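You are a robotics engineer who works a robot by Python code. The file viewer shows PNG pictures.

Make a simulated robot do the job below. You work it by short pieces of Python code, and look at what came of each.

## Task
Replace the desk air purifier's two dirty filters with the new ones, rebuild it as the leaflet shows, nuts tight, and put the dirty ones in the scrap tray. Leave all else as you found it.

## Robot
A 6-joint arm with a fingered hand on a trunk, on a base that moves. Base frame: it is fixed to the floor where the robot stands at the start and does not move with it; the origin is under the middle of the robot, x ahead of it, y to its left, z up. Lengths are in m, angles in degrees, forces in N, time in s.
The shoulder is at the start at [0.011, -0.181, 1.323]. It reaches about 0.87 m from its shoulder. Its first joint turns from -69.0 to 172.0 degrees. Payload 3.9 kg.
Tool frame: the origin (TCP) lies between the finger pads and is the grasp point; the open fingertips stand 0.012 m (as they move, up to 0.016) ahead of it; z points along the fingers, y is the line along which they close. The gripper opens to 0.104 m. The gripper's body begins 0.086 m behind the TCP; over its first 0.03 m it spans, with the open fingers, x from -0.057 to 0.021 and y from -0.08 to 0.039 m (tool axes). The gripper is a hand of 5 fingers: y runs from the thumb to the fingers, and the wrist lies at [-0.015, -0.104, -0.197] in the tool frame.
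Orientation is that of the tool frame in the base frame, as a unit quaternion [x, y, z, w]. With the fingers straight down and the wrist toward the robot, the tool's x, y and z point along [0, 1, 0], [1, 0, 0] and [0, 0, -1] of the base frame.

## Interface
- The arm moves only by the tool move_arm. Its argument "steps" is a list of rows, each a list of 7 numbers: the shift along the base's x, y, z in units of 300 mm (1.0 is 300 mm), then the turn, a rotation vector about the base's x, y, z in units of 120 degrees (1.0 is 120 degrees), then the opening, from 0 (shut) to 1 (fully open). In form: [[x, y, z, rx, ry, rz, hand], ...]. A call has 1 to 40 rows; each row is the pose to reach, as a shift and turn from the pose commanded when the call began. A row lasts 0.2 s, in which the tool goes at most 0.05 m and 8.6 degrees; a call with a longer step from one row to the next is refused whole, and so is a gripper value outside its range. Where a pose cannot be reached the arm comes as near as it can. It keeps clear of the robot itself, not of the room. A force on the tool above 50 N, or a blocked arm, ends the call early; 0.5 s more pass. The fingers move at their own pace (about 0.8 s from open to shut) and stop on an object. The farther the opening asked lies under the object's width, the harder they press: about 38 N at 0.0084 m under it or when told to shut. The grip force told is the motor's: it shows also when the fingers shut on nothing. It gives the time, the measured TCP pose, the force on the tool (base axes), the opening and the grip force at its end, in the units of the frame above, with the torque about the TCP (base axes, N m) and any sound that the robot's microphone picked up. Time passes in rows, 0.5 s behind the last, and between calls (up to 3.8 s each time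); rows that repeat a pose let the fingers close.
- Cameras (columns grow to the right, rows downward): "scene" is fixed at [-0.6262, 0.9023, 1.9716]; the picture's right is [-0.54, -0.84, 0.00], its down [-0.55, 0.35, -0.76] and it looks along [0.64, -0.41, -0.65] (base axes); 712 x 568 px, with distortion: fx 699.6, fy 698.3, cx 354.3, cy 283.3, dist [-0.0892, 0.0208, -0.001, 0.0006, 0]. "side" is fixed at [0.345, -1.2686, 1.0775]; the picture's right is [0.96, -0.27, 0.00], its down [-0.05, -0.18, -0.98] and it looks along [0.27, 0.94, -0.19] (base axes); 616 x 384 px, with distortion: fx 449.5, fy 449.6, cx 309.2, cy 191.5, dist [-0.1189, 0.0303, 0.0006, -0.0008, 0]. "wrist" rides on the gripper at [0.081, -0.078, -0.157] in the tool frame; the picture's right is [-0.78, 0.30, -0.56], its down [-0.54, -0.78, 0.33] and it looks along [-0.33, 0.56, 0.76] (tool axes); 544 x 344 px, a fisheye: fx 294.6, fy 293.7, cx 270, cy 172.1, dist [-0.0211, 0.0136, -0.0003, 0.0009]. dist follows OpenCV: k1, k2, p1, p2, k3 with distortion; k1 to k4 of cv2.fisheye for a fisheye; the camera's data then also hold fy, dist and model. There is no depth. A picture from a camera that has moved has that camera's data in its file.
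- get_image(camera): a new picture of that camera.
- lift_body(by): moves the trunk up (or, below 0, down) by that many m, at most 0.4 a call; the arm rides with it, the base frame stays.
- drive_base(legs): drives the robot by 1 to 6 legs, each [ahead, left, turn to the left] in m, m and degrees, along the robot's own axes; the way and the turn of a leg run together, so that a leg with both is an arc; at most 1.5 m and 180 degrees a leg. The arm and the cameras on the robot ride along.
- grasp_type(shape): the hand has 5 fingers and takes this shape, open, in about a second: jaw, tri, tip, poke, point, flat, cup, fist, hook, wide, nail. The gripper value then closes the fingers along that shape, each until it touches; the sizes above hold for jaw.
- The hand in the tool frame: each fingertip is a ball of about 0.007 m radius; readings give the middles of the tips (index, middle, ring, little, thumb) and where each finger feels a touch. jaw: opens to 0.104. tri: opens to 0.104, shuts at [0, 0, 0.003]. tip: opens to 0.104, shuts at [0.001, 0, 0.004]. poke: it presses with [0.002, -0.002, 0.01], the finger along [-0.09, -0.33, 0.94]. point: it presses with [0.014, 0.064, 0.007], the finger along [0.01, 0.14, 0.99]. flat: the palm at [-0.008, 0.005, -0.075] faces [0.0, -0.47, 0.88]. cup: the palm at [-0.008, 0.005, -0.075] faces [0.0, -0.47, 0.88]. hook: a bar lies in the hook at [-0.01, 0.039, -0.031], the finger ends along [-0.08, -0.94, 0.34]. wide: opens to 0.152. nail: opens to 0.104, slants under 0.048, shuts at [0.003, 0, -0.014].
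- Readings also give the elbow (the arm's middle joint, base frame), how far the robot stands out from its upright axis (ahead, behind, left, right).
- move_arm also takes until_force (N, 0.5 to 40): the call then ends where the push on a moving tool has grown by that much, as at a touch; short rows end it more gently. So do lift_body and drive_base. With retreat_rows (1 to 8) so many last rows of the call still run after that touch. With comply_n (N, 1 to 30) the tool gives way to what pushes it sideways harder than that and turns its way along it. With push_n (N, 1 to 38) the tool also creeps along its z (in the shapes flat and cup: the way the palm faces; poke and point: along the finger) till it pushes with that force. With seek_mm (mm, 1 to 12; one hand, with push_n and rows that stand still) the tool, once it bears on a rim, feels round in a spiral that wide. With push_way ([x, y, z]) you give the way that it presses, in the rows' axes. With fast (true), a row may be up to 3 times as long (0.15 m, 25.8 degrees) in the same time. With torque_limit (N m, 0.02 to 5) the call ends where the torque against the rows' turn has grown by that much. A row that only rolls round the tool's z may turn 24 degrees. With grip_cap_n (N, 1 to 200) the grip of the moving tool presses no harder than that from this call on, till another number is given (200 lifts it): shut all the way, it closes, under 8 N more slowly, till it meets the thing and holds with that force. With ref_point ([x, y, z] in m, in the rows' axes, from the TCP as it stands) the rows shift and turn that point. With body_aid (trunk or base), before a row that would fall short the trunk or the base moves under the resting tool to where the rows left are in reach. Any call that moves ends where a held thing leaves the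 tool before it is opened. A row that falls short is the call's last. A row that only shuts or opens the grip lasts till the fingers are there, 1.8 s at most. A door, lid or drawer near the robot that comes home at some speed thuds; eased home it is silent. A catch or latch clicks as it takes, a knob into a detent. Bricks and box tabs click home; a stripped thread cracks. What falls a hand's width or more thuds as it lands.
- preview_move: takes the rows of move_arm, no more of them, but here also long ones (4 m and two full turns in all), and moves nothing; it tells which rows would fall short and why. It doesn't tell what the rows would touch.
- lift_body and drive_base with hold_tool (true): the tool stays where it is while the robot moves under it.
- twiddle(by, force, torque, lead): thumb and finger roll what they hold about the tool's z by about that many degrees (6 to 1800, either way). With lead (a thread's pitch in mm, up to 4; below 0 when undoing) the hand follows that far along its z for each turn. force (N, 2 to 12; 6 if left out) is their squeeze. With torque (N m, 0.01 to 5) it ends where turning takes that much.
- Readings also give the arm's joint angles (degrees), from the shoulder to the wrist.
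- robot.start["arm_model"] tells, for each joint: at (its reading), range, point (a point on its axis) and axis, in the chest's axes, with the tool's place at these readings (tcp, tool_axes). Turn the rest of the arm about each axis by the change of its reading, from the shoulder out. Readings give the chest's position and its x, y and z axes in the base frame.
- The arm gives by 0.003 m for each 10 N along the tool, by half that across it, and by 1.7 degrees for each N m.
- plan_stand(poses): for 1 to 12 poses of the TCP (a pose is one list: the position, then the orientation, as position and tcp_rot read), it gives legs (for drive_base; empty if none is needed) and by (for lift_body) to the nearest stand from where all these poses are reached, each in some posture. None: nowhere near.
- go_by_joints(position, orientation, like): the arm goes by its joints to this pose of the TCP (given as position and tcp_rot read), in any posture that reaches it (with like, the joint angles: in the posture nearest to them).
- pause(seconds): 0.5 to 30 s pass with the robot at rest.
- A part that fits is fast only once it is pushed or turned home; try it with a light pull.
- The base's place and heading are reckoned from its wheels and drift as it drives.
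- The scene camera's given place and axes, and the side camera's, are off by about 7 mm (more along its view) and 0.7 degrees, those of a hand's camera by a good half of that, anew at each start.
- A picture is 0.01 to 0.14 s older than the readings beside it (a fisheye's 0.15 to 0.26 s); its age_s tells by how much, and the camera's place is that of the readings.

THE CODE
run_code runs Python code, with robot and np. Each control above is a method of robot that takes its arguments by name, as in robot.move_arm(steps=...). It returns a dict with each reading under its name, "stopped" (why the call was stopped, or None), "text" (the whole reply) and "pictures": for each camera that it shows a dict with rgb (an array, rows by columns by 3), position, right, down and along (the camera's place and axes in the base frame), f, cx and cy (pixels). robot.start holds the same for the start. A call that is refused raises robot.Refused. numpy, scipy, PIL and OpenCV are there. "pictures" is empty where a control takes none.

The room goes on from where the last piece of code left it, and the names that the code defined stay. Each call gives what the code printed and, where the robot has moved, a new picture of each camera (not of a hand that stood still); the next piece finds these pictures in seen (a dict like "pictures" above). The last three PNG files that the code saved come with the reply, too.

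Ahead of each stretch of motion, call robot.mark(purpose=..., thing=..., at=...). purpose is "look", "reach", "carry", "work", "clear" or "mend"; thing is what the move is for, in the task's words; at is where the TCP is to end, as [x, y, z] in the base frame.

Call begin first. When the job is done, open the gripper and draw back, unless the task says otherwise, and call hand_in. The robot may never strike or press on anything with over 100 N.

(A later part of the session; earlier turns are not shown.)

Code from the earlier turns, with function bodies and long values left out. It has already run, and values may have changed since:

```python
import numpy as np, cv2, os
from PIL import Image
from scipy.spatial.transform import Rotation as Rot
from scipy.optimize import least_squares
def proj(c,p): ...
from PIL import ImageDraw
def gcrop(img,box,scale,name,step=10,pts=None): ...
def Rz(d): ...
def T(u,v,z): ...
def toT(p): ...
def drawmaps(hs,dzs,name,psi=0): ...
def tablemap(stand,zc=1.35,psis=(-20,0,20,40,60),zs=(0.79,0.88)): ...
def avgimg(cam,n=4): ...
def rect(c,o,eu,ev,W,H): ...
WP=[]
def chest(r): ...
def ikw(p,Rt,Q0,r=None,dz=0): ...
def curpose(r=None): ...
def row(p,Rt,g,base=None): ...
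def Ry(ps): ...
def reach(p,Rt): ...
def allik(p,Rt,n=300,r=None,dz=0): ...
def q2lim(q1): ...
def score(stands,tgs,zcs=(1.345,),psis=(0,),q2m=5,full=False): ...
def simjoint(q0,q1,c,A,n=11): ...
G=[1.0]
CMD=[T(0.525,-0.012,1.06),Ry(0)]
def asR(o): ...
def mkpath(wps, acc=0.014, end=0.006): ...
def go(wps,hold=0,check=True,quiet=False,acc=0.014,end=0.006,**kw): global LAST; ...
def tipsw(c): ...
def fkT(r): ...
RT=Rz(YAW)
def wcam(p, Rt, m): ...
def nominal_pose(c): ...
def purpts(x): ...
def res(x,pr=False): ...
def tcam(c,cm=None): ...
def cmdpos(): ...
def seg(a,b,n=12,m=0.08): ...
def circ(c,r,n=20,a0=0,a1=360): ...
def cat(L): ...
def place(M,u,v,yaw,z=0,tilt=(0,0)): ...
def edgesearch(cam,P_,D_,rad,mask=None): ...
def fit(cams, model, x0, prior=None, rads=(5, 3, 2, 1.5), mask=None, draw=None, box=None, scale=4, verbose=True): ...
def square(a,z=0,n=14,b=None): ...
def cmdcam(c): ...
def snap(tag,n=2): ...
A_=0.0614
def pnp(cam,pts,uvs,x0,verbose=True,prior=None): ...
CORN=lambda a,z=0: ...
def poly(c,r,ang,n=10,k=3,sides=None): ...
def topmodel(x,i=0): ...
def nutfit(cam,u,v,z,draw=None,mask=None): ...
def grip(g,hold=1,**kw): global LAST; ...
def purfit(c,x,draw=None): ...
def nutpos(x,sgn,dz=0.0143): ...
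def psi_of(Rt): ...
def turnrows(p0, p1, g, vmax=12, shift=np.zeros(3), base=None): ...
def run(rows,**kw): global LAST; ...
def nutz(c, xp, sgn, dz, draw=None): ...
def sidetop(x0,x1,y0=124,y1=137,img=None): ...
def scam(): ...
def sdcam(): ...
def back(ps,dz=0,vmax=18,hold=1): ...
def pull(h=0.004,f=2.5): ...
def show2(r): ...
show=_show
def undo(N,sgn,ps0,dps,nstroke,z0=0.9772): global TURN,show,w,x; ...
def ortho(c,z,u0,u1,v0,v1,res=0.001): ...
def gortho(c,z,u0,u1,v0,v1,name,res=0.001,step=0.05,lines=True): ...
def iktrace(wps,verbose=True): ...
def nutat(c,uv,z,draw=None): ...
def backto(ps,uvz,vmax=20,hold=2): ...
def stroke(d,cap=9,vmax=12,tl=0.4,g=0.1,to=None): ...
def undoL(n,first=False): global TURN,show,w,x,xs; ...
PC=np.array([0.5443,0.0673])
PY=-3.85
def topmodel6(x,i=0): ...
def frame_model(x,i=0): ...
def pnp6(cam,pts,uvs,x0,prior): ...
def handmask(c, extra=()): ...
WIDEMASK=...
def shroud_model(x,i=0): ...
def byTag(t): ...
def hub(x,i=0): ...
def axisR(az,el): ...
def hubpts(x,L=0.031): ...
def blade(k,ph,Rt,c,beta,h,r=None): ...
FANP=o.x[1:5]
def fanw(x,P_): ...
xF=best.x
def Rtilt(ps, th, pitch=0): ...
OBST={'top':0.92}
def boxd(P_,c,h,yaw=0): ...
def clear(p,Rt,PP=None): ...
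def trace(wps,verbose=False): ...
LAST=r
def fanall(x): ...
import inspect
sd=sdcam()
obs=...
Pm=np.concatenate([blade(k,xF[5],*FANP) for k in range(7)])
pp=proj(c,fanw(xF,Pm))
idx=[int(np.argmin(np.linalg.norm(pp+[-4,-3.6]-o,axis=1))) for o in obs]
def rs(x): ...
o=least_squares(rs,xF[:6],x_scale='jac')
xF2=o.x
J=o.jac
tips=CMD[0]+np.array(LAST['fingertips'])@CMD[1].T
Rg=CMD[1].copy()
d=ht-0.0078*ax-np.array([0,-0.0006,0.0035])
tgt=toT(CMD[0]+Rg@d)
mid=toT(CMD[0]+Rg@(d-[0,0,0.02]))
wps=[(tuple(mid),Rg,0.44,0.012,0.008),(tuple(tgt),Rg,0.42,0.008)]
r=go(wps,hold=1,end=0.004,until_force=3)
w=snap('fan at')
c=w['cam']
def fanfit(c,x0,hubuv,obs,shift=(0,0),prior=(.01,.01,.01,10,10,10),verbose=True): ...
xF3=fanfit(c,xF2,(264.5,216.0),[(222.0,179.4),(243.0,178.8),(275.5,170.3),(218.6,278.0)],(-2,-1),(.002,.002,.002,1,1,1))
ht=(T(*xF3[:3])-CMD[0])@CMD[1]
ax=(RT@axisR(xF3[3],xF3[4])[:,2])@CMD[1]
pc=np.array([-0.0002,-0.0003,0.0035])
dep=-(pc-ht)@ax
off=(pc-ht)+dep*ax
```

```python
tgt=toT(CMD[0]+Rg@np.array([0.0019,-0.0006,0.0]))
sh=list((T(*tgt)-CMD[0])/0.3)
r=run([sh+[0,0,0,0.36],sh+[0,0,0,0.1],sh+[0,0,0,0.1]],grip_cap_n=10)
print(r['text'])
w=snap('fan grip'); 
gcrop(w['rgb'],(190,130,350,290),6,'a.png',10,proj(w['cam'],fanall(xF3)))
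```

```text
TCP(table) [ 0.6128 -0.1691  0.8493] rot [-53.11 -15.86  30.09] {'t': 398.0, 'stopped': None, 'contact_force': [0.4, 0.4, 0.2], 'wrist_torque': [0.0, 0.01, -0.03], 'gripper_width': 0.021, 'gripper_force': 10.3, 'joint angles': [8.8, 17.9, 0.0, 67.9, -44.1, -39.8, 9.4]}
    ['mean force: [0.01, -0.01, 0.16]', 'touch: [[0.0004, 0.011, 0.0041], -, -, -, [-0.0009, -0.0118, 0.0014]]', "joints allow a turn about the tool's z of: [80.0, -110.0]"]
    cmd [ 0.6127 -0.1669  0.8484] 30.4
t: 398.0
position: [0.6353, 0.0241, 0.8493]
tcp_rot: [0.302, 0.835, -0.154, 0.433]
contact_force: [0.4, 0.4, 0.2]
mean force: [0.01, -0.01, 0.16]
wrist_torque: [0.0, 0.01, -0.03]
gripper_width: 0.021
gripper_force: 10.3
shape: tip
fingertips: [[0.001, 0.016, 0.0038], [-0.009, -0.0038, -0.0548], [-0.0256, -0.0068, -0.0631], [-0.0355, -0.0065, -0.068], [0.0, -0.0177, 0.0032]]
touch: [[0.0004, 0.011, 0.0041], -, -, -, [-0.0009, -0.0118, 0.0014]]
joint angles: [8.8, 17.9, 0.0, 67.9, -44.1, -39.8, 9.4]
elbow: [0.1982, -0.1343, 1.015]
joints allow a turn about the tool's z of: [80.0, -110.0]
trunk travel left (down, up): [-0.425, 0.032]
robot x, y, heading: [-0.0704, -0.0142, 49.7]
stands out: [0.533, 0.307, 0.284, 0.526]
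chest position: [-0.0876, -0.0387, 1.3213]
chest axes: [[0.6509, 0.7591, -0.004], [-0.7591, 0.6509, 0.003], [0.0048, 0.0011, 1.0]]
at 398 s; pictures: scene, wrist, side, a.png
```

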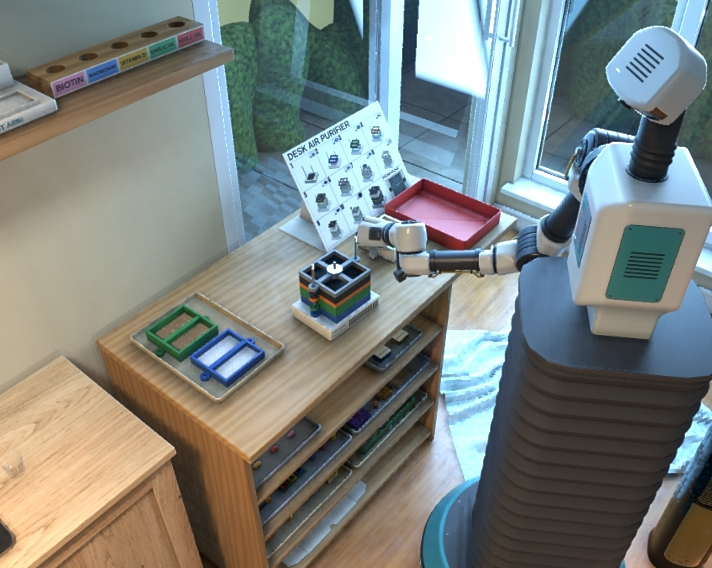

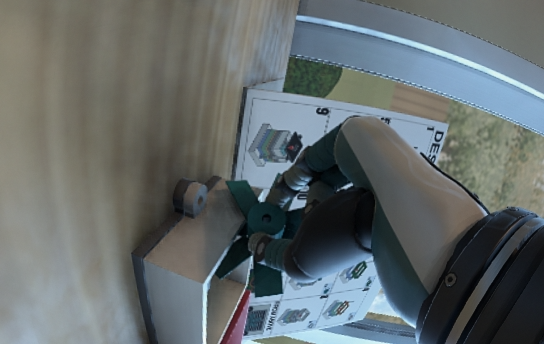

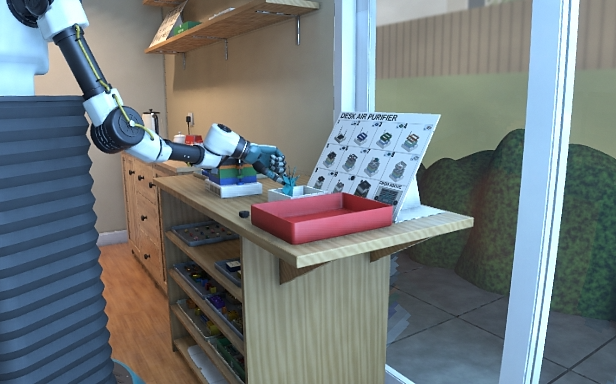

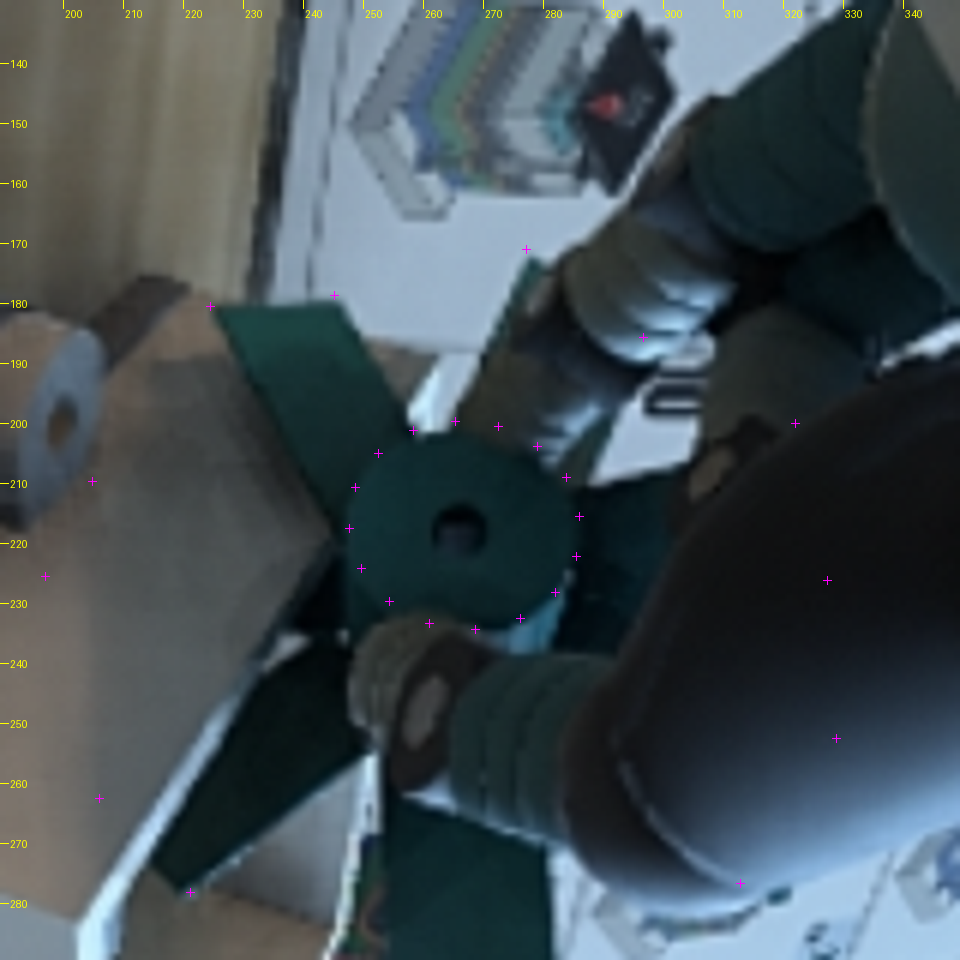

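```python
p0=toT(CMD[0])
Rf=Rtilt(-25,-31)
print(Rf@ax)
wps=[((p0[0],p0[1],0.905),Rg,0.1,0.02,0.015),((0.645,-0.10,0.905),Rtilt(5,10),0.1,0.035,0.02),((0.655,-0.072,0.86),Rf,0.1,0.03,0.02),((0.655,-0.072,0.808),Rf,0.1,0.02)]
OBST['top']=0.935
trace(wps,True)
```

```text
[-0.0004 -0.0021  1.    ]
[ 0.613 -0.167  0.863] [  9.  19.  70. -41. -41.   6.] 0.07 pur 0.047
[ 0.613 -0.167  0.883] [  8.  19.  75. -38. -44.   2.] 0.076 pur 0.047
[ 0.613 -0.165  0.904] [  9.  20.  79. -34. -48.  -1.] 0.084 pur 0.043
[ 0.617 -0.158  0.905] [ 11.  20.  79. -30. -52.  -0.] 0.091 pur 0.029
[ 0.621 -0.15   0.905] [ 14.  19.  78. -26. -54.   1.] 0.096 pur 0.021
[ 0.624 -0.143  0.905] [ 16.  19.  78. -22. -57.   3.] 0.101 pur 0.021
[ 0.628 -0.135  0.905] [ 18.  19.  77. -19. -59.   6.] 0.105 rodR 0.01
[ 0.632 -0.127  0.905] [ 20.  20.  75. -15. -62.   8.] 0.108 rodR 0.003
[ 0.635 -0.12   0.905] [ 23.  20.  74. -12. -63.  11.] 0.11 rodR 0.007
[ 0.639 -0.112  0.905] [ 25.  20.  72.  -8. -65.  14.] 0.11 rodR 0.018
[ 0.643 -0.105  0.905] [ 27.  21.  71.  -4. -66.  17.] 0.108 rodR 0.03
[ 0.645 -0.099  0.903] [ 27.  22.  70.  -1. -66.  21.] 0.107 rodR 0.039
[ 0.646 -0.096  0.898] [ 26.  22.  70.   0. -64.  26.] 0.109 rodR 0.041
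[ 0.647 -0.093  0.894] [ 25.  23.  70.   2. -62.  30.] 0.11 rodR 0.043
[ 0.648 -0.09   0.889] [ 24.  23.  70.   3. -60.  35.] 0.112 rodR 0.044
[ 0.649 -0.087  0.885] [ 23.  23.  70.   4. -58.  40.] 0.112 rodR 0.045
[ 0.651 -0.085  0.88 ] [ 22.  23.  70.   5. -55.  44.] 0.109 rodR 0.046
[ 0.652 -0.082  0.876] [ 22.  24.  70.   6. -53.  49.] 0.105 rodR 0.047
[ 0.653 -0.079  0.871] [ 21.  24.  69.   7. -50.  54.] 0.101 rodR 0.048
[ 0.654 -0.076  0.867] [ 20.  24.  69.   7. -47.  58.] 0.097 rodR 0.049
[ 0.655 -0.073  0.861] [ 19.  23.  68.   7. -44.  63.] 0.092 R3 0.046
[ 0.655 -0.072  0.841] [ 20.  22.  63.   7. -39.  65.] 0.083 R3 0.031
[ 0.655 -0.072  0.821] [ 21.  21.  58.   6. -35.  64.] 0.075 R3 0.023
[ 0.655 -0.072  0.808] [ 22.  21.  55.   5. -32.  64.] 0.069 R3 0.021
ik: rows 24 err 0.0000 s 0.069 dq 5 q2 19..24 {'rodL': 0.117, 'rodR': 0.003, 'pur': 0.021, 'table': 0.024, 'R3': 0.021, 'tray': 0.173, 'leaf': 0.069}
at 398 s; pictures: none, as the robot has not moved
```

```python
wps=[((p0[0],p0[1],0.905),Rg,0.1,0.015,0.01),((0.63,-0.15,0.905),Rtilt(5,10),0.1,0.04,0.03),((0.655,-0.085,0.875),Rf,0.1,0.04,0.02),((0.655,-0.074,0.835),Rf,0.1,0.02)]
trace(wps)
robot.mark(purpose='mend',thing='fan',at=list(T(0.655,-0.074,0.81)))
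r=go([((p0[0],p0[1],0.897),Rg,0.1,0.012)],until_force=4,end=0.01)
print(r['text'])
w=snap('fan lift'); 
gcrop(w['rgb'],(190,130,350,290),6,'a.png',10)
```

```text
ik: rows 21 err 0.0000 s 0.069 dq 6 q2 18..28 {'rodL': 0.154, 'rodR': 0.022, 'pur': 0.033, 'table': 0.051, 'R3': 0.026, 'tray': 0.173, 'leaf': 0.082}
TCP(table) [ 0.6143 -0.1677  0.8954] rot [-53.11 -15.86  30.09] {'t': 400.7, 'stopped': None, 'contact_force': [0.2, -0.4, -0.6], 'wrist_torque': [0.04, -0.02, 0.01], 'gripper_width': 0.021, 'gripper_force': 10.0, 'joint angles': [8.2, 19.3, 0.0, 78.2, -35.9, -47.1, 0.0]}
    ['touch: [[0.001, 0.0123, 0.0038], -, -, -, [-0.0006, -0.0122, 0.0016]]', "joints allow a turn about the tool's z of: [100.0, -120.0]"]
    cmd [ 0.6127 -0.1669  0.897 ] rows 5
t: 400.7
position: [0.6363, 0.0259, 0.8954]
tcp_rot: [0.302, 0.835, -0.154, 0.433]
contact_force: [0.2, -0.4, -0.6]
wrist_torque: [0.04, -0.02, 0.01]
gripper_width: 0.021
gripper_force: 10.0
shape: tip
fingertips: [[0.001, 0.016, 0.0038], [-0.0085, -0.0012, -0.0585], [-0.0251, -0.005, -0.0655], [-0.0377, -0.0059, -0.0709], [0.0, -0.0177, 0.0032]]
touch: [[0.001, 0.0123, 0.0038], -, -, -, [-0.0006, -0.0122, 0.0016]]
joint angles: [8.2, 19.3, 0.0, 78.2, -35.9, -47.1, 0.0]
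elbow: [0.206, -0.1418, 1.0171]
joints allow a turn about the tool's z of: [100.0, -120.0]
trunk travel left (down, up): [-0.425, 0.032]
robot x, y, heading: [-0.0704, -0.0142, 49.7]
stands out: [0.535, 0.307, 0.284, 0.526]
chest position: [-0.0875, -0.0386, 1.3213]
chest axes: [[0.6509, 0.7591, -0.004], [-0.7591, 0.6509, 0.003], [0.0049, 0.0011, 1.0]]
at 401 s; pictures: scene, wrist, side, a.png
```

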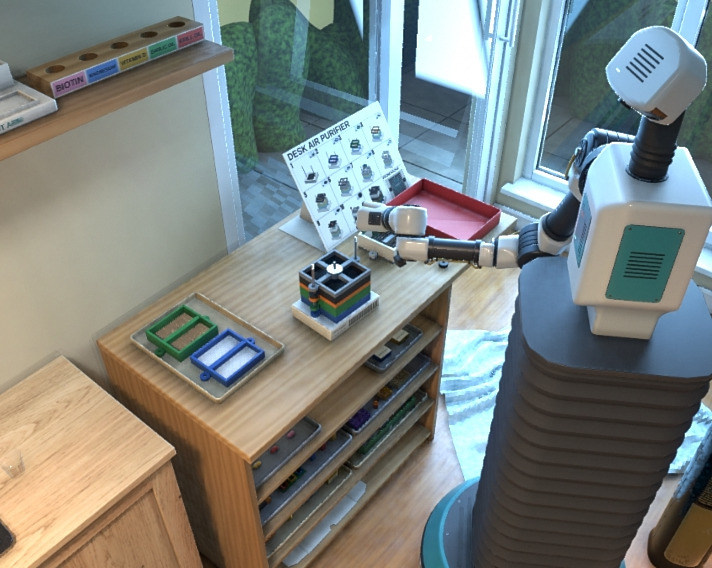

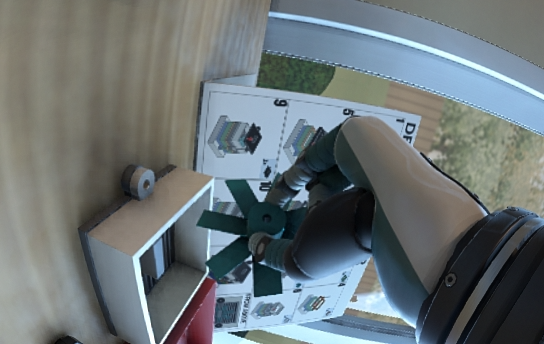

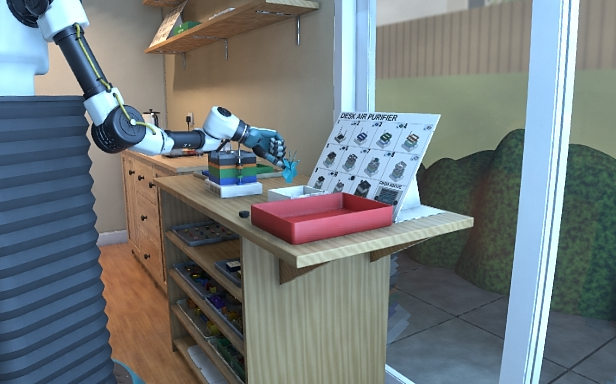

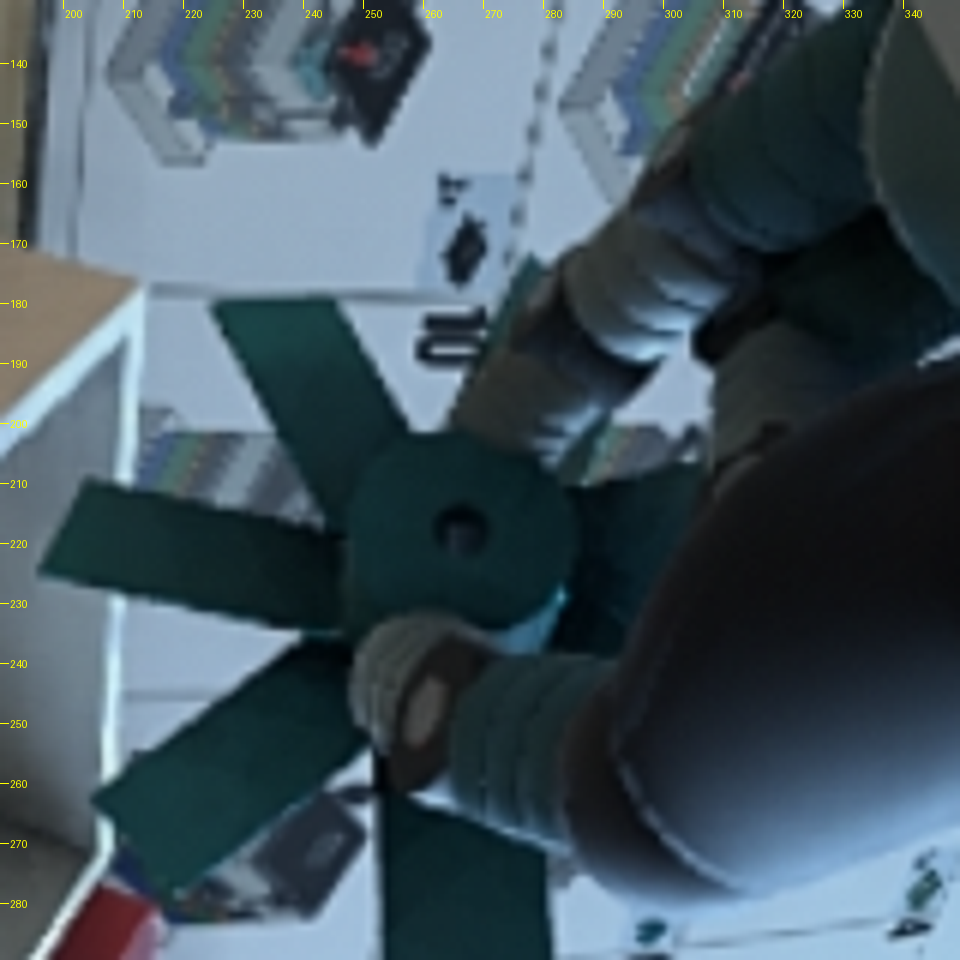

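```python
c=w['cam']
x0=xF3.copy(); x0[:3]+=toT(CMD[0])-np.array([0.6127,-0.1669,0.8484])
xH=fanfit(c,x0,(266.2,217.8),[(224.3,179.4),(244.8,178.6),(277.6,171.8),(203.5,209.0),(195.2,224.6),(204.4,262.4),(217.8,279.0)],(0,0),(.003,.003,.003,5,5,5))
ht=(T(*xH[:3])-CMD[0])@CMD[1]; Ra=CMD[1].T@RT@axisR(xH[3],xH[4]); ax=Ra[:,2]; print(ht,ax)
Rf=Rtilt(-25,-31); a=Rf@ax
Rf=Rot.align_vectors([[0,0,1]],[a])[0].as_matrix()@Rf; print(a,Rf@ht)
wps=[((0.63,-0.15,0.903),Rtilt(5,10),0.1,0.035,0.03),((0.655,-0.085,0.875),Rf,0.1,0.035,0.02),((0.655,-0.074,0.822),Rf,0.1,0.02)]
tr=trace(wps)
r=go(wps,hold=1,end=0.005)
print(r['text'])
w=snap('fan up'); 
gcrop(w['rgb'],(190,130,350,290),6,'a.png',10,proj(w['cam'],CMD[0]+(np.concatenate([blade(k,xH[5],*FANP) for k in range(7)]+[circ((0,0,0),0.0128,16)[0]])@Ra.T+ht)@CMD[1].T))
```

```text
[0, 1, 2, 13, 12, 11, 10] [  0.6073  -0.1623   0.8956 123.2127   5.1154 226.0236] [-0.1  0.5  0.3 -0.2 -0.  -0.2  0.1 -0.1  0.1  0.2 -0.8 -0.1  0.6 -0.2 -0.   0.  -0.3  0.  -0.   0.   0.1 -0.1]
[ 0.005  -0.002  -0.0047] [ 0.4983 -0.0037 -0.867 ]
[-0.0062 -0.0188  0.9998] [-0.0017  0.0023  0.0066]
ik: rows 21 err 0.0000 s 0.078 dq 5 q2 20..28 {'rodL': 0.153, 'rodR': 0.02, 'pur': 0.031, 'table': 0.039, 'R3': 0.022, 'tray': 0.173, 'leaf': 0.075}
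TCP(table) [ 0.655 -0.075  0.82 ] rot [ 29.56  -6.16 -24.99] {'t': 405.5, 'stopped': None, 'contact_force': [-0.5, -0.2, -0.3], 'wrist_torque': [0.01, 0.0, 0.01], 'gripper_width': 0.0228, 'gripper_force': 10.4, 'joint angles': [20.4, 21.0, 0.0, 59.7, 4.5, -37.5, 65.3]}
    ['touch: [[0.0008, 0.012, 0.0038], -, -, -, [-0.0005, -0.0116, 0.0027]]', "joints allow a turn about the tool's z of: [60.0, -30.0]"]
    cmd [ 0.655 -0.074  0.822] rows 22
t: 405.5
position: [0.647, 0.1266, 0.82]
tcp_rot: [0.729, 0.634, 0.192, -0.173]
contact_force: [-0.5, -0.2, -0.3]
wrist_torque: [0.01, 0.0, 0.01]
gripper_width: 0.0228
gripper_force: 10.4
shape: tip
fingertips: [[0.0009, 0.0164, 0.0041], [-0.0085, -0.0012, -0.0585], [-0.0246, -0.0033, -0.0667], [-0.0377, -0.0059, -0.0709], [0.0001, -0.0172, 0.0016]]
touch: [[0.0008, 0.012, 0.0038], -, -, -, [-0.0005, -0.0116, 0.0027]]
joint angles: [20.4, 21.0, 0.0, 59.7, 4.5, -37.5, 65.3]
elbow: [0.2519, -0.0995, 1.0448]
joints allow a turn about the tool's z of: [60.0, -30.0]
trunk travel left (down, up): [-0.425, 0.032]
robot x, y, heading: [-0.0704, -0.0142, 49.7]
stands out: [0.599, 0.307, 0.284, 0.526]
chest position: [-0.0865, -0.0399, 1.3221]
chest axes: [[0.6509, 0.7591, -0.0044], [-0.7591, 0.6509, 0.0032], [0.0053, 0.0012, 1.0]]
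at 405 s; pictures: scene, wrist, side, a.png
```

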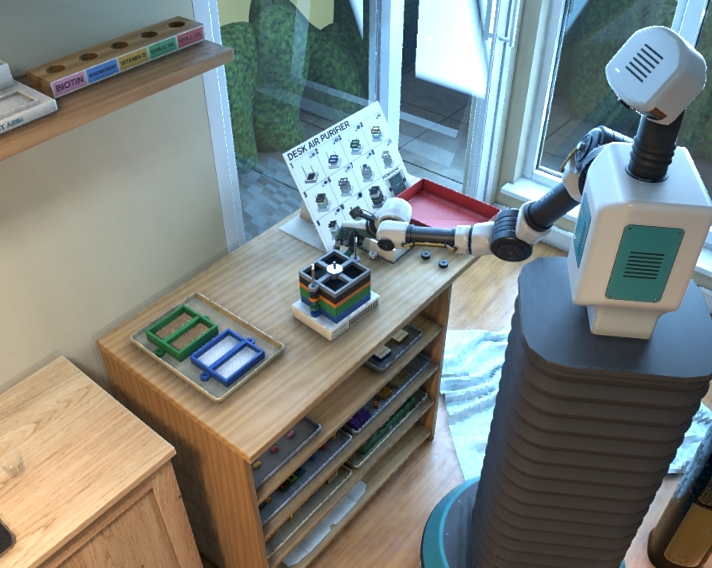

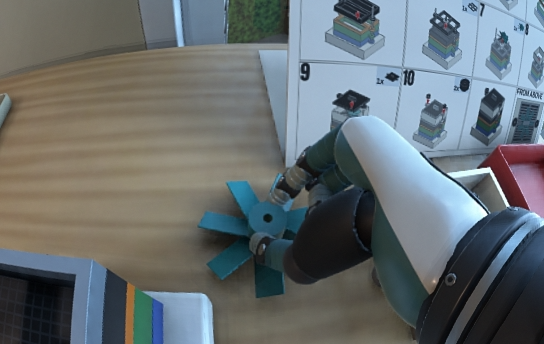

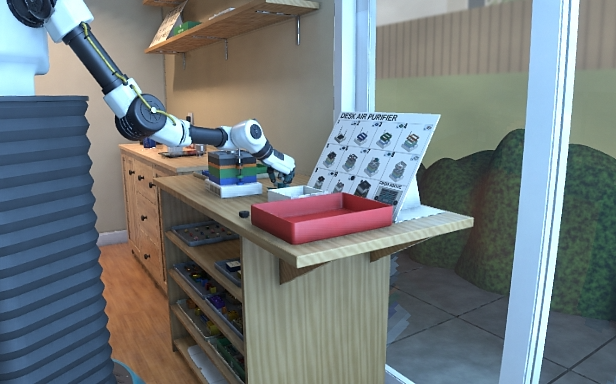

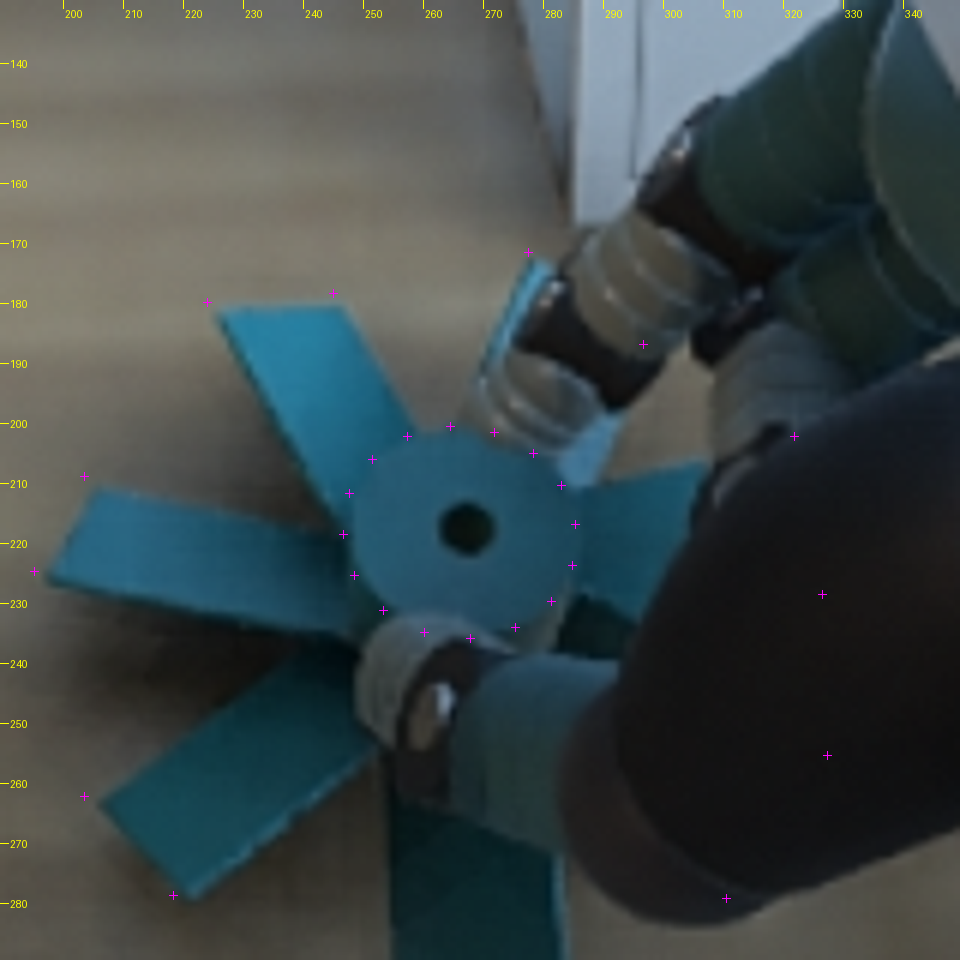

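```python
r=go([((0.655,-0.074,0.811),Rf,0.1,0.008),((0.655,-0.074,0.801),Rf,0.1,0.002)],until_force=2,end=0.002)
print(r['text'])
```

```text
TCP(table) [ 0.6552 -0.0749  0.8078] rot [ 29.54  -6.33 -24.98] {'t': 407.1, 'stopped': "stopped in row 5: the force on the tool changed by as much as was asked; the commanded pose now lies on the row's line, as far along as the tool got", 'contact_force': [0.0, 1.1, 1.5], 'wrist_torque': [0.01, -0.01, -0.01], 'gripper_width': 0.023, 'gripper_force': 10.1, 'joint angles': [21.2, 20.5, 0.0, 56.1, 4.1, -34.8, 65.0]}
    ['touch: [[0.0, 0.0121, 0.004], -, -, -, [0.0004, -0.0122, 0.0025]]', "joints allow a turn about the tool's z of: [60.0, -20.0]", "stopped in row 5: the force on the tool changed by as much as was asked; the commanded pose now lies on the row's line, as far along as the tool got"]
    cmd [ 0.6551 -0.0741  0.8088] rows 7
t: 407.1
position: [0.6472, 0.1267, 0.8078]
tcp_rot: [0.729, 0.634, 0.193, -0.172]
contact_force: [0.0, 1.1, 1.5]
wrist_torque: [0.01, -0.01, -0.01]
gripper_width: 0.023
gripper_force: 10.1
shape: tip
fingertips: [[0.0005, 0.0164, 0.0044], [-0.0085, -0.0012, -0.0585], [-0.0246, -0.0033, -0.0667], [-0.0377, -0.0059, -0.0709], [0.0001, -0.0172, 0.0016]]
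touch: [[0.0, 0.0121, 0.004], -, -, -, [0.0004, -0.0122, 0.0025]]
joint angles: [21.2, 20.5, 0.0, 56.1, 4.1, -34.8, 65.0]
elbow: [0.2502, -0.0967, 1.0444]
joints allow a turn about the tool's z of: [60.0, -20.0]
trunk travel left (down, up): [-0.425, 0.032]
robot x, y, heading: [-0.0703, -0.0142, 49.7]
stands out: [0.598, 0.307, 0.284, 0.527]
chest position: [-0.0867, -0.0399, 1.3221]
chest axes: [[0.6509, 0.7592, -0.0043], [-0.7592, 0.6509, 0.003], [0.0051, 0.0013, 1.0]]
stopped in row 5: the force on the tool changed by as much as was asked; the commanded pose now lies on the row's line, as far along as the tool got
at 407 s; pictures: scene, wrist, side
```

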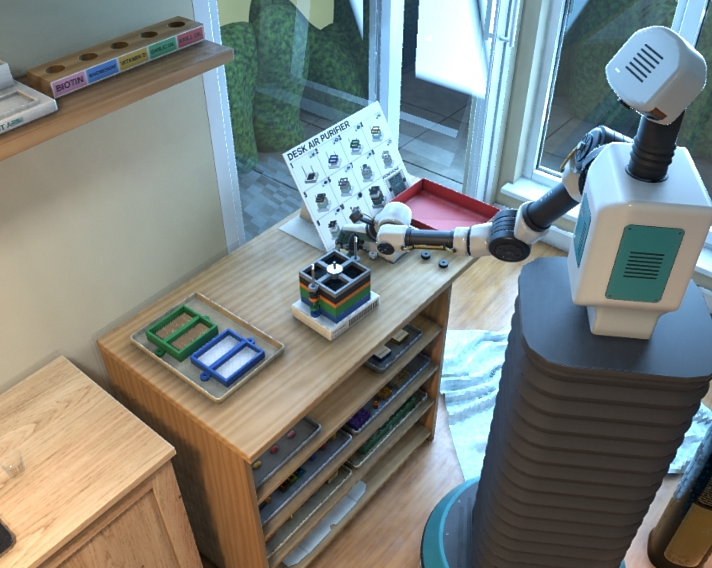

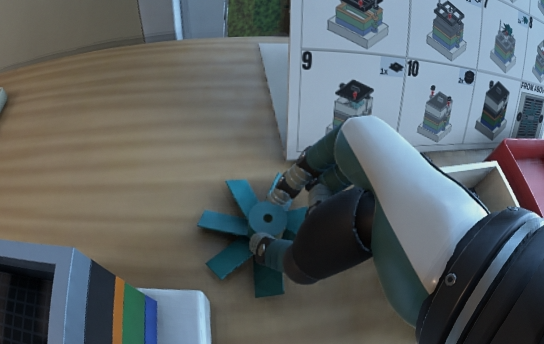

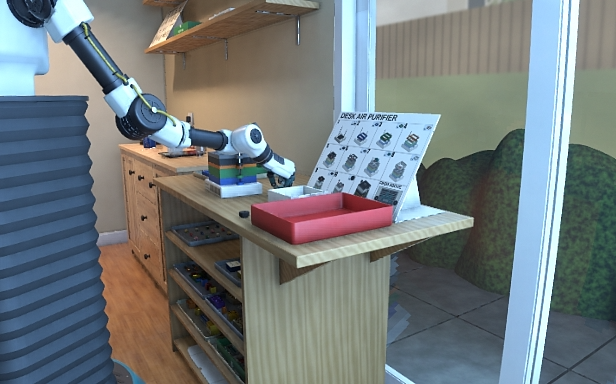

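```python
for c_ in WP:
    if 'shroud' in c_['tag']: print(c_['tag'],toT(c_['tcp']).round(4),c_['tips'].tolist())
p0=toT(CMD[0]); FANPARK=toT(CMD[0]+CMD[1]@ht); print('fan',FANPARK)
wps=[((p0[0],p0[1],p0[2]+0.03),Rf,0.42,0.02,0.01),((0.63,-0.085,0.95),Rtilt(-18,-22),0.6,0.045,0.04),((0.59,-0.03,1.02),Rtilt(-10,-8),0.8,0.045,0.03),((0.5465,0.067,1.005),PY,1.0,0.04)]
G0=G[0]; G[0]=0.42; trace(wps,True); G[0]=G0
```

```text
above shroud [0.5443 0.0679 1.0038] [[0.0062, 0.0816, -0.0145], [-0.0117, 0.0822, -0.0122], [-0.0279, 0.0743, -0.0129], [-0.0463, 0.0678, -0.0272], [-0.0009, -0.0836, -0.0137]]
shroud near [0.5447 0.0678 0.9579] [[0.006, 0.0705, -0.0063], [-0.0105, 0.0729, -0.0061], [-0.0271, 0.0757, -0.0108], [-0.0448, 0.0721, -0.0303], [-0.0001, -0.067, -0.0037]]
shroud gripped [0.5448 0.0658 0.9453] [[0.0068, 0.0673, -0.002], [-0.0111, 0.0665, 0.0004], [-0.0282, 0.0656, -0.0036], [-0.0431, 0.0569, -0.0189], [-0.0007, -0.0686, -0.0042]]
shroud lifted [0.5466 0.066  1.0175] [[0.0051, 0.0659, -0.0006], [-0.011, 0.0642, 0.0011], [-0.0287, 0.0635, -0.0028], [-0.0431, 0.0569, -0.0189], [0.0011, -0.0699, -0.0044]]
shroud down [ 0.6179 -0.2401  0.8206] [[0.0066, 0.0826, -0.0141], [-0.0116, 0.083, -0.0132], [-0.0285, 0.0836, -0.0164], [-0.0447, 0.0754, -0.0363], [-0.0004, -0.0837, -0.0161]]
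fan [ 0.6541 -0.0714  0.8154]
[ 0.655 -0.074  0.822] [ 21.  21.  58.   5. -37.  64.] 0.078 R3 0.022
[ 0.654 -0.075  0.843] [ 20.  22.  64.   6. -41.  64.] 0.086 R3 0.032
[ 0.647 -0.078  0.875] [ 18.  24.  73.   8. -49.  62.] 0.1 R3 0.057
[ 0.638 -0.081  0.915] [ 17.  27.  82.  11. -58.  60.] 0.113 rodR 0.078
[ 0.626 -0.076  0.954] [ 18.  28.  89.  11. -68.  56.] 0.116 rodR 0.073
[ 0.609 -0.056  0.987] [ 21.  25.  94.   7. -79.  50.] 0.11 rodR 0.07
[ 0.591 -0.03   1.012] [ 26.  19.  96.   0. -88.  42.] 0.11 rodR 0.078
[0.575 0.004 1.015] [ 28.  11.  96.  -8. -91.  37.] 0.116 rodR 0.078
[0.561 0.035 1.01 ] [ 29.   4.  94. -15. -91.  33.] 0.122 rodR 0.064
[0.551 0.057 1.007] [ 30.   0.  92. -20. -90.  31.] 0.125 rodR 0.061
[0.546 0.067 1.005] [ 30.  -2.  91. -22. -90.  30.] 0.126 rodR 0.062
ik: rows 11 err 0.0000 s 0.078 dq 11 q2 -2..28 {'rodL': 0.096, 'rodR': 0.03, 'pur': 0.052, 'table': 0.04, 'R3': 0.022, 'tray': 0.176, 'leaf': 0.075}
at 407 s; pictures: none, as the robot has not moved
```

```python
robot.mark(purpose='clear',thing='fan',at=list(T(p0[0],p0[1],p0[2]+0.03)))
r=grip(0.42,1)
RW=Rtilt(PY,0,0)
wps=[((p0[0],p0[1],p0[2]+0.03),Rf,0.42,0.02,0.01),((0.63,-0.085,0.95),Rtilt(-18,-22),0.6,0.045,0.04),((0.59,-0.025,1.015),Rtilt(-10,-8),0.8,0.045,0.03),((0.55,0.06,1.01),PY,1.0,0.04,0.02),((0.5455,0.070,0.975),PY,1.0,0.03)]
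trace(wps)
robot.mark(purpose='reach',thing='grey motor plate',at=list(T(0.5455,0.070,0.91)))
r=go(wps,hold=0,end=0.005)
if r and r['stopped'] is None:
    r=robot.grasp_type(shape='wide'); LAST=r; G[0]=1.0; show(r)
w=snap('above grey')
Image.fromarray(w['rgb']).resize((1088,688),Image.BICUBIC).save('w.png')
```

```text
TCP(table) [ 0.6553 -0.075   0.8074] rot [ 29.41  -6.14 -24.99] {'t': 408.7, 'stopped': None, 'contact_force': [-0.7, -0.2, 0.2], 'wrist_torque': [0.01, 0.0, 0.01], 'gripper_width': 0.0435, 'gripper_force': 0.1, 'joint angles': [21.3, 20.5, 0.0, 56.0, 4.1, -34.8, 65.0]}
    ['mean force: [0.06, 0.18, 0.27]', "joints allow a turn about the tool's z of: [60.0, -20.0]"]
   tips [[0.0004, 0.0294, 0.0039], [-0.0091, -0.004, -0.0467], [-0.0251, -0.0065, -0.0563], [-0.0369, -0.0082, -0.0619], [0.0002, -0.0301, 0.0037]]
ik: rows 11 err 0.0000 s 0.078 dq 11 q2 -2..28 {'rodL': 0.074, 'rodR': 0.03, 'pur': 0.053, 'table': 0.04, 'R3': 0.022, 'tray': 0.177, 'leaf': 0.076}
TCP(table) [0.5446 0.0706 0.9756] rot [ 0.16 -0.02 -3.79] {'t': 411.4, 'stopped': None, 'contact_force': [0.1, 0.3, -0.7], 'wrist_torque': [0.0, 0.02, 0.01], 'gripper_width': 0.0974, 'gripper_force': 0.1, 'joint angles': [27.7, -3.0, 0.0, 89.6, -23.6, -85.8, 31.4]}
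    ["joints allow a turn about the tool's z of: [100.0, -140.0]"]
    cmd [0.5455 0.07   0.975 ] rows 11
TCP(table) [0.5447 0.0707 0.9757] rot [ 0.25  0.04 -3.79] {'t': 412.4, 'stopped': None, 'contact_force': [-0.7, -0.2, 0.3], 'wrist_torque': [0.03, -0.03, -0.03], 'gripper_width': 0.1509, 'gripper_force': 0.1, 'joint angles': [27.7, -2.9, 0.0, 89.6, -23.5, -85.8, 31.4]}
at 412 s; pictures: scene, wrist, side, w.png
```

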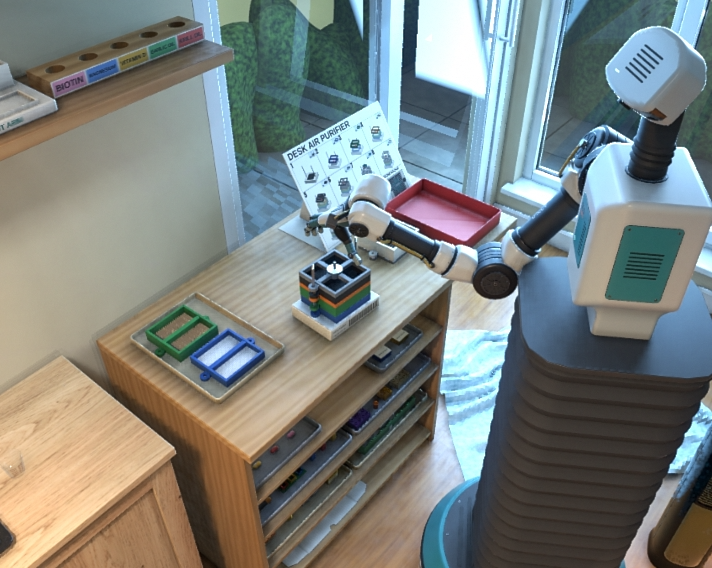

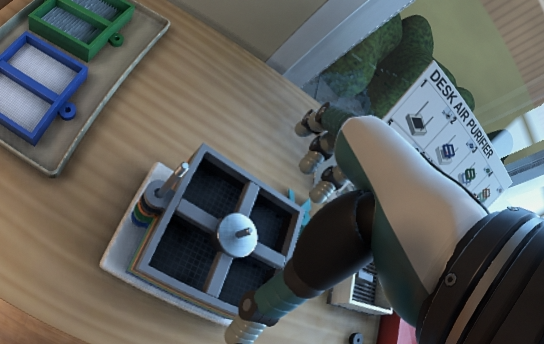

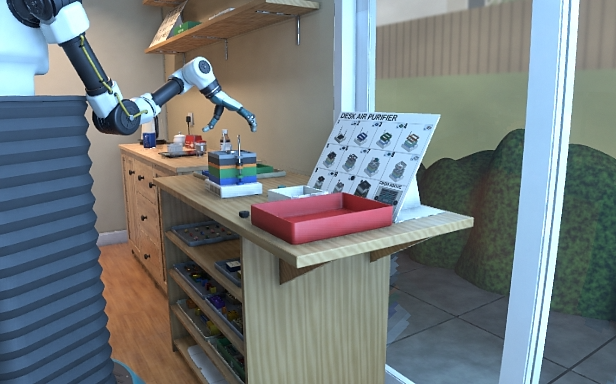

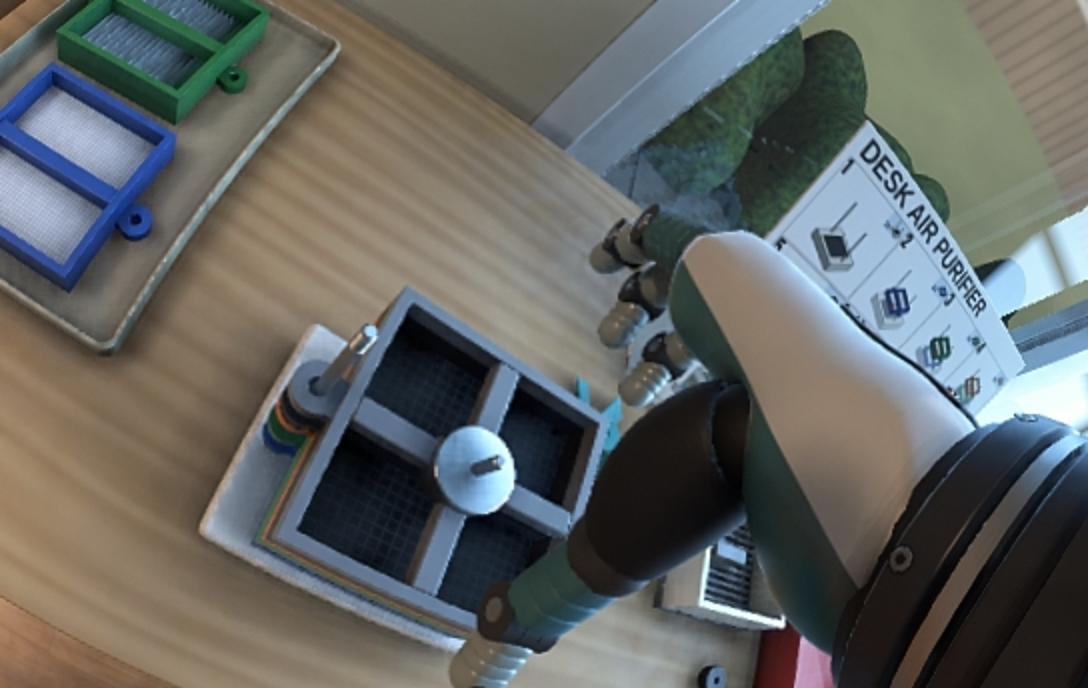

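```python
c=w['cam']
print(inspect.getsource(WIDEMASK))
gcrop(w['rgb'],(90,130,330,340),4.5,'a.png',10)
xg=fit(c,frame_model,[*PC,PY,0.917,0.0555],prior=[.01,.01,5,.01,.003],rads=(3,2,1.5),mask=WIDEMASK,draw='b.png')
```

```text
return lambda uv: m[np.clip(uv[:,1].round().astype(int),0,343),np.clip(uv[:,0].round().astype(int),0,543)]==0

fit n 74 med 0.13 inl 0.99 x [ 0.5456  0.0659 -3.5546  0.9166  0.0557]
at 412 s; pictures: a.png, b.png
```

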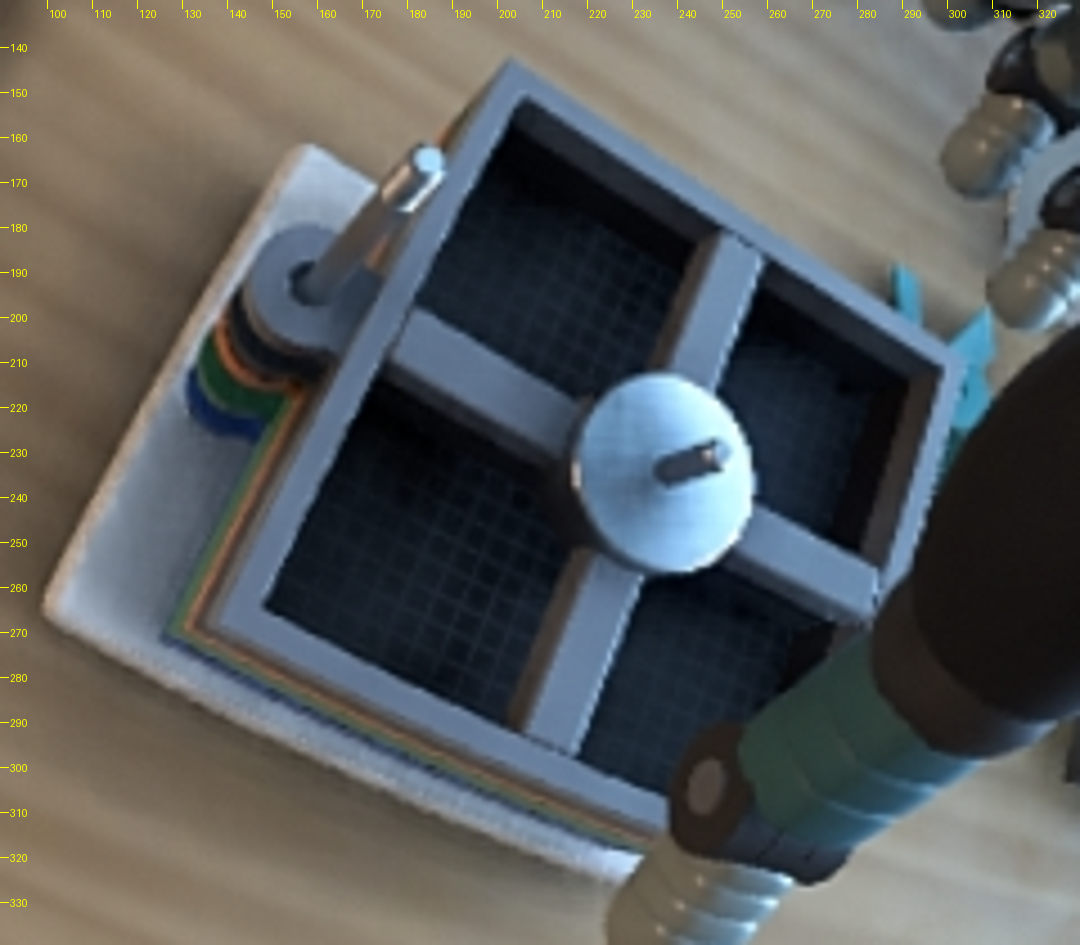

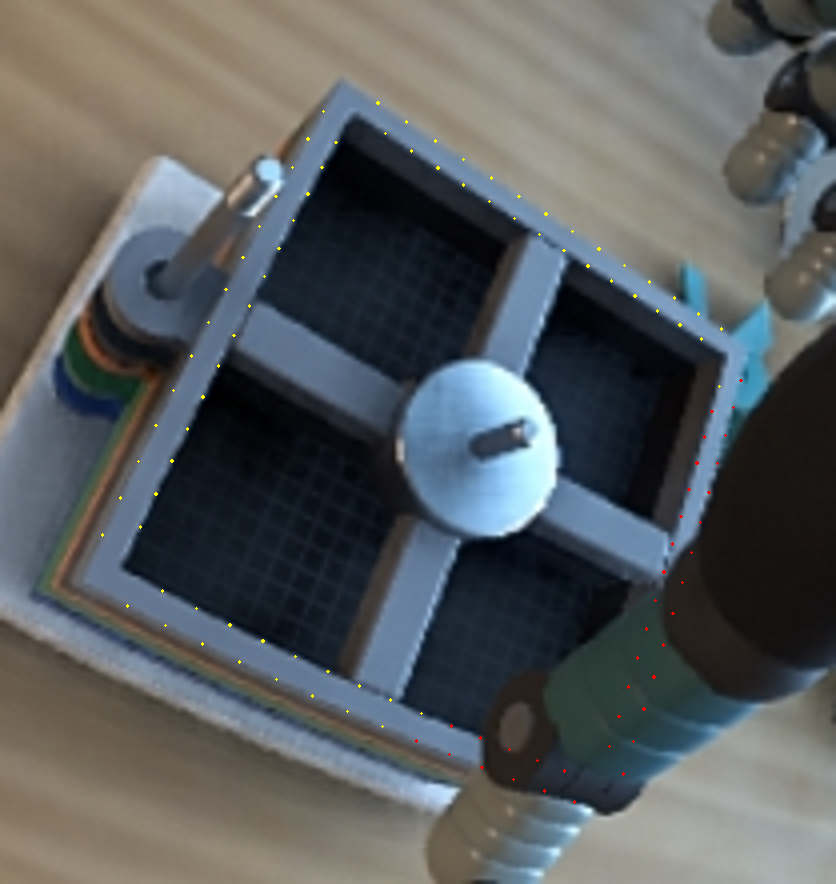

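```python
cu=byTag('fan up')['cam']
def pw(a,b,z): return RT@(Rz(PY)@np.array([a,b,0])+[*PC,z])
o=pw(0.0,-A_,0.93); eu=pw(0.07,-A_,0.93)-o; ev=np.array([0,0,-0.13])
im=rect(cu,o,eu,ev,420,780); im=Image.fromarray(im); d=ImageDraw.Draw(im)
for z in np.arange(0.80,0.931,0.01):
    Y=(0.93-z)*6000; d.line([(0,Y),(420,Y)],fill=(255,255,0) if False else None,width=0) if False else d.line([(380,Y),(420,Y)],fill=(255,255,0)); d.text((340,Y-5),'%.3f'%z,fill=(255,255,0))
sd=sdcam()
o=pw(-0.07,-A_,0.93); eu=pw(0.07,-A_,0.93)-o
im2=Image.fromarray(rect(sd,o,eu,ev,840,780)); d=ImageDraw.Draw(im2)
for z in np.arange(0.80,0.931,0.01):
    Y=(0.93-z)*6000; d.line([(0,Y),(40,Y)],fill=(255,255,0)); d.text((45,Y-5),'%.3f'%z,fill=(255,255,0))
Im=Image.new('RGB',(1260,780)); Im.paste(im,(0,0)); Im.paste(im2,(420,0)); Im.save('a.png')
```

```text
at 412 s; pictures: a.png
```

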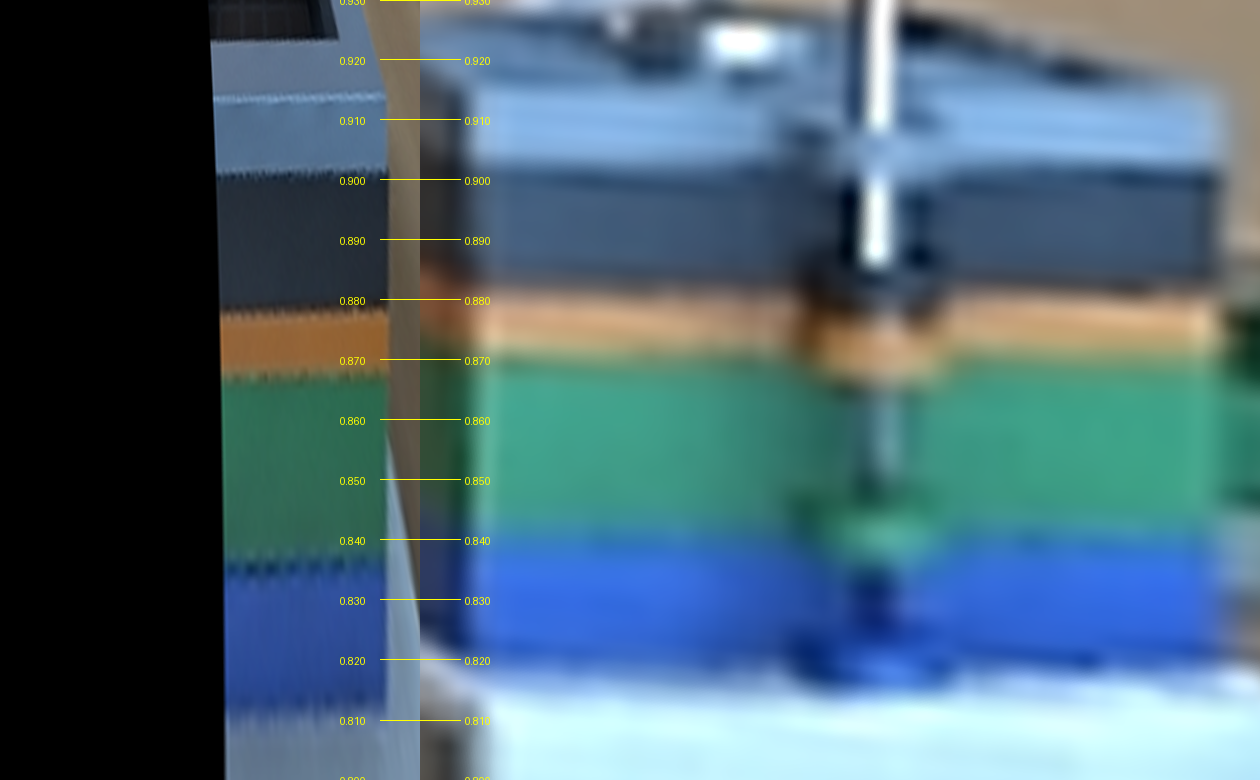

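```python
RW=Rtilt(-3.6,0,-1.3)
tg=(0.548,0.0688,0.9083)
wps=[((tg[0],tg[1],0.93),RW,0.99,0.03,0.01),(tg,RW,0.96,0.012)]
trace(wps)
r=go(wps,hold=1,end=0.004)
print(r['fingertips'])
w=snap('grey near')
xg2=fit(w['cam'],frame_model,xg,prior=[.01,.01,5,.01,.0003],rads=(3,2,1.5),mask=WIDEMASK,draw='b.png')
```

```text
ik: rows 4 err 0.0000 s 0.121 dq 5 q2 -2..-2 {'rodL': 0.045, 'rodR': 0.015, 'pur': 0.002, 'table': 0.153, 'R3': 0.22, 'tray': 0.363, 'leaf': 0.559}
TCP(table) [0.5475 0.0678 0.9088] rot [-0.04 -1.31 -3.95] {'t': 414.0, 'stopped': None, 'contact_force': [1.0, -0.2, -0.2], 'wrist_torque': [-0.02, 0.02, -0.01], 'gripper_width': 0.145, 'gripper_force': 0.1, 'joint angles': [23.3, -2.3, 0.0, 82.4, -24.5, -74.2, 36.0]}
    ["joints allow a turn about the tool's z of: [90.0, -130.0]"]
    cmd [0.548  0.0688 0.9083] rows 5
[[0.0053, 0.0786, -0.0117], [-0.0112, 0.0792, -0.0107], [-0.0272, 0.0815, -0.0137], [-0.0457, 0.076, -0.0346], [0.0008, -0.0796, -0.0107]]
fit n 61 med 0.11 inl 0.97 x [ 0.5449  0.0671 -3.5513  0.9164  0.0557]
at 414 s; pictures: scene, wrist, side, b.png
```

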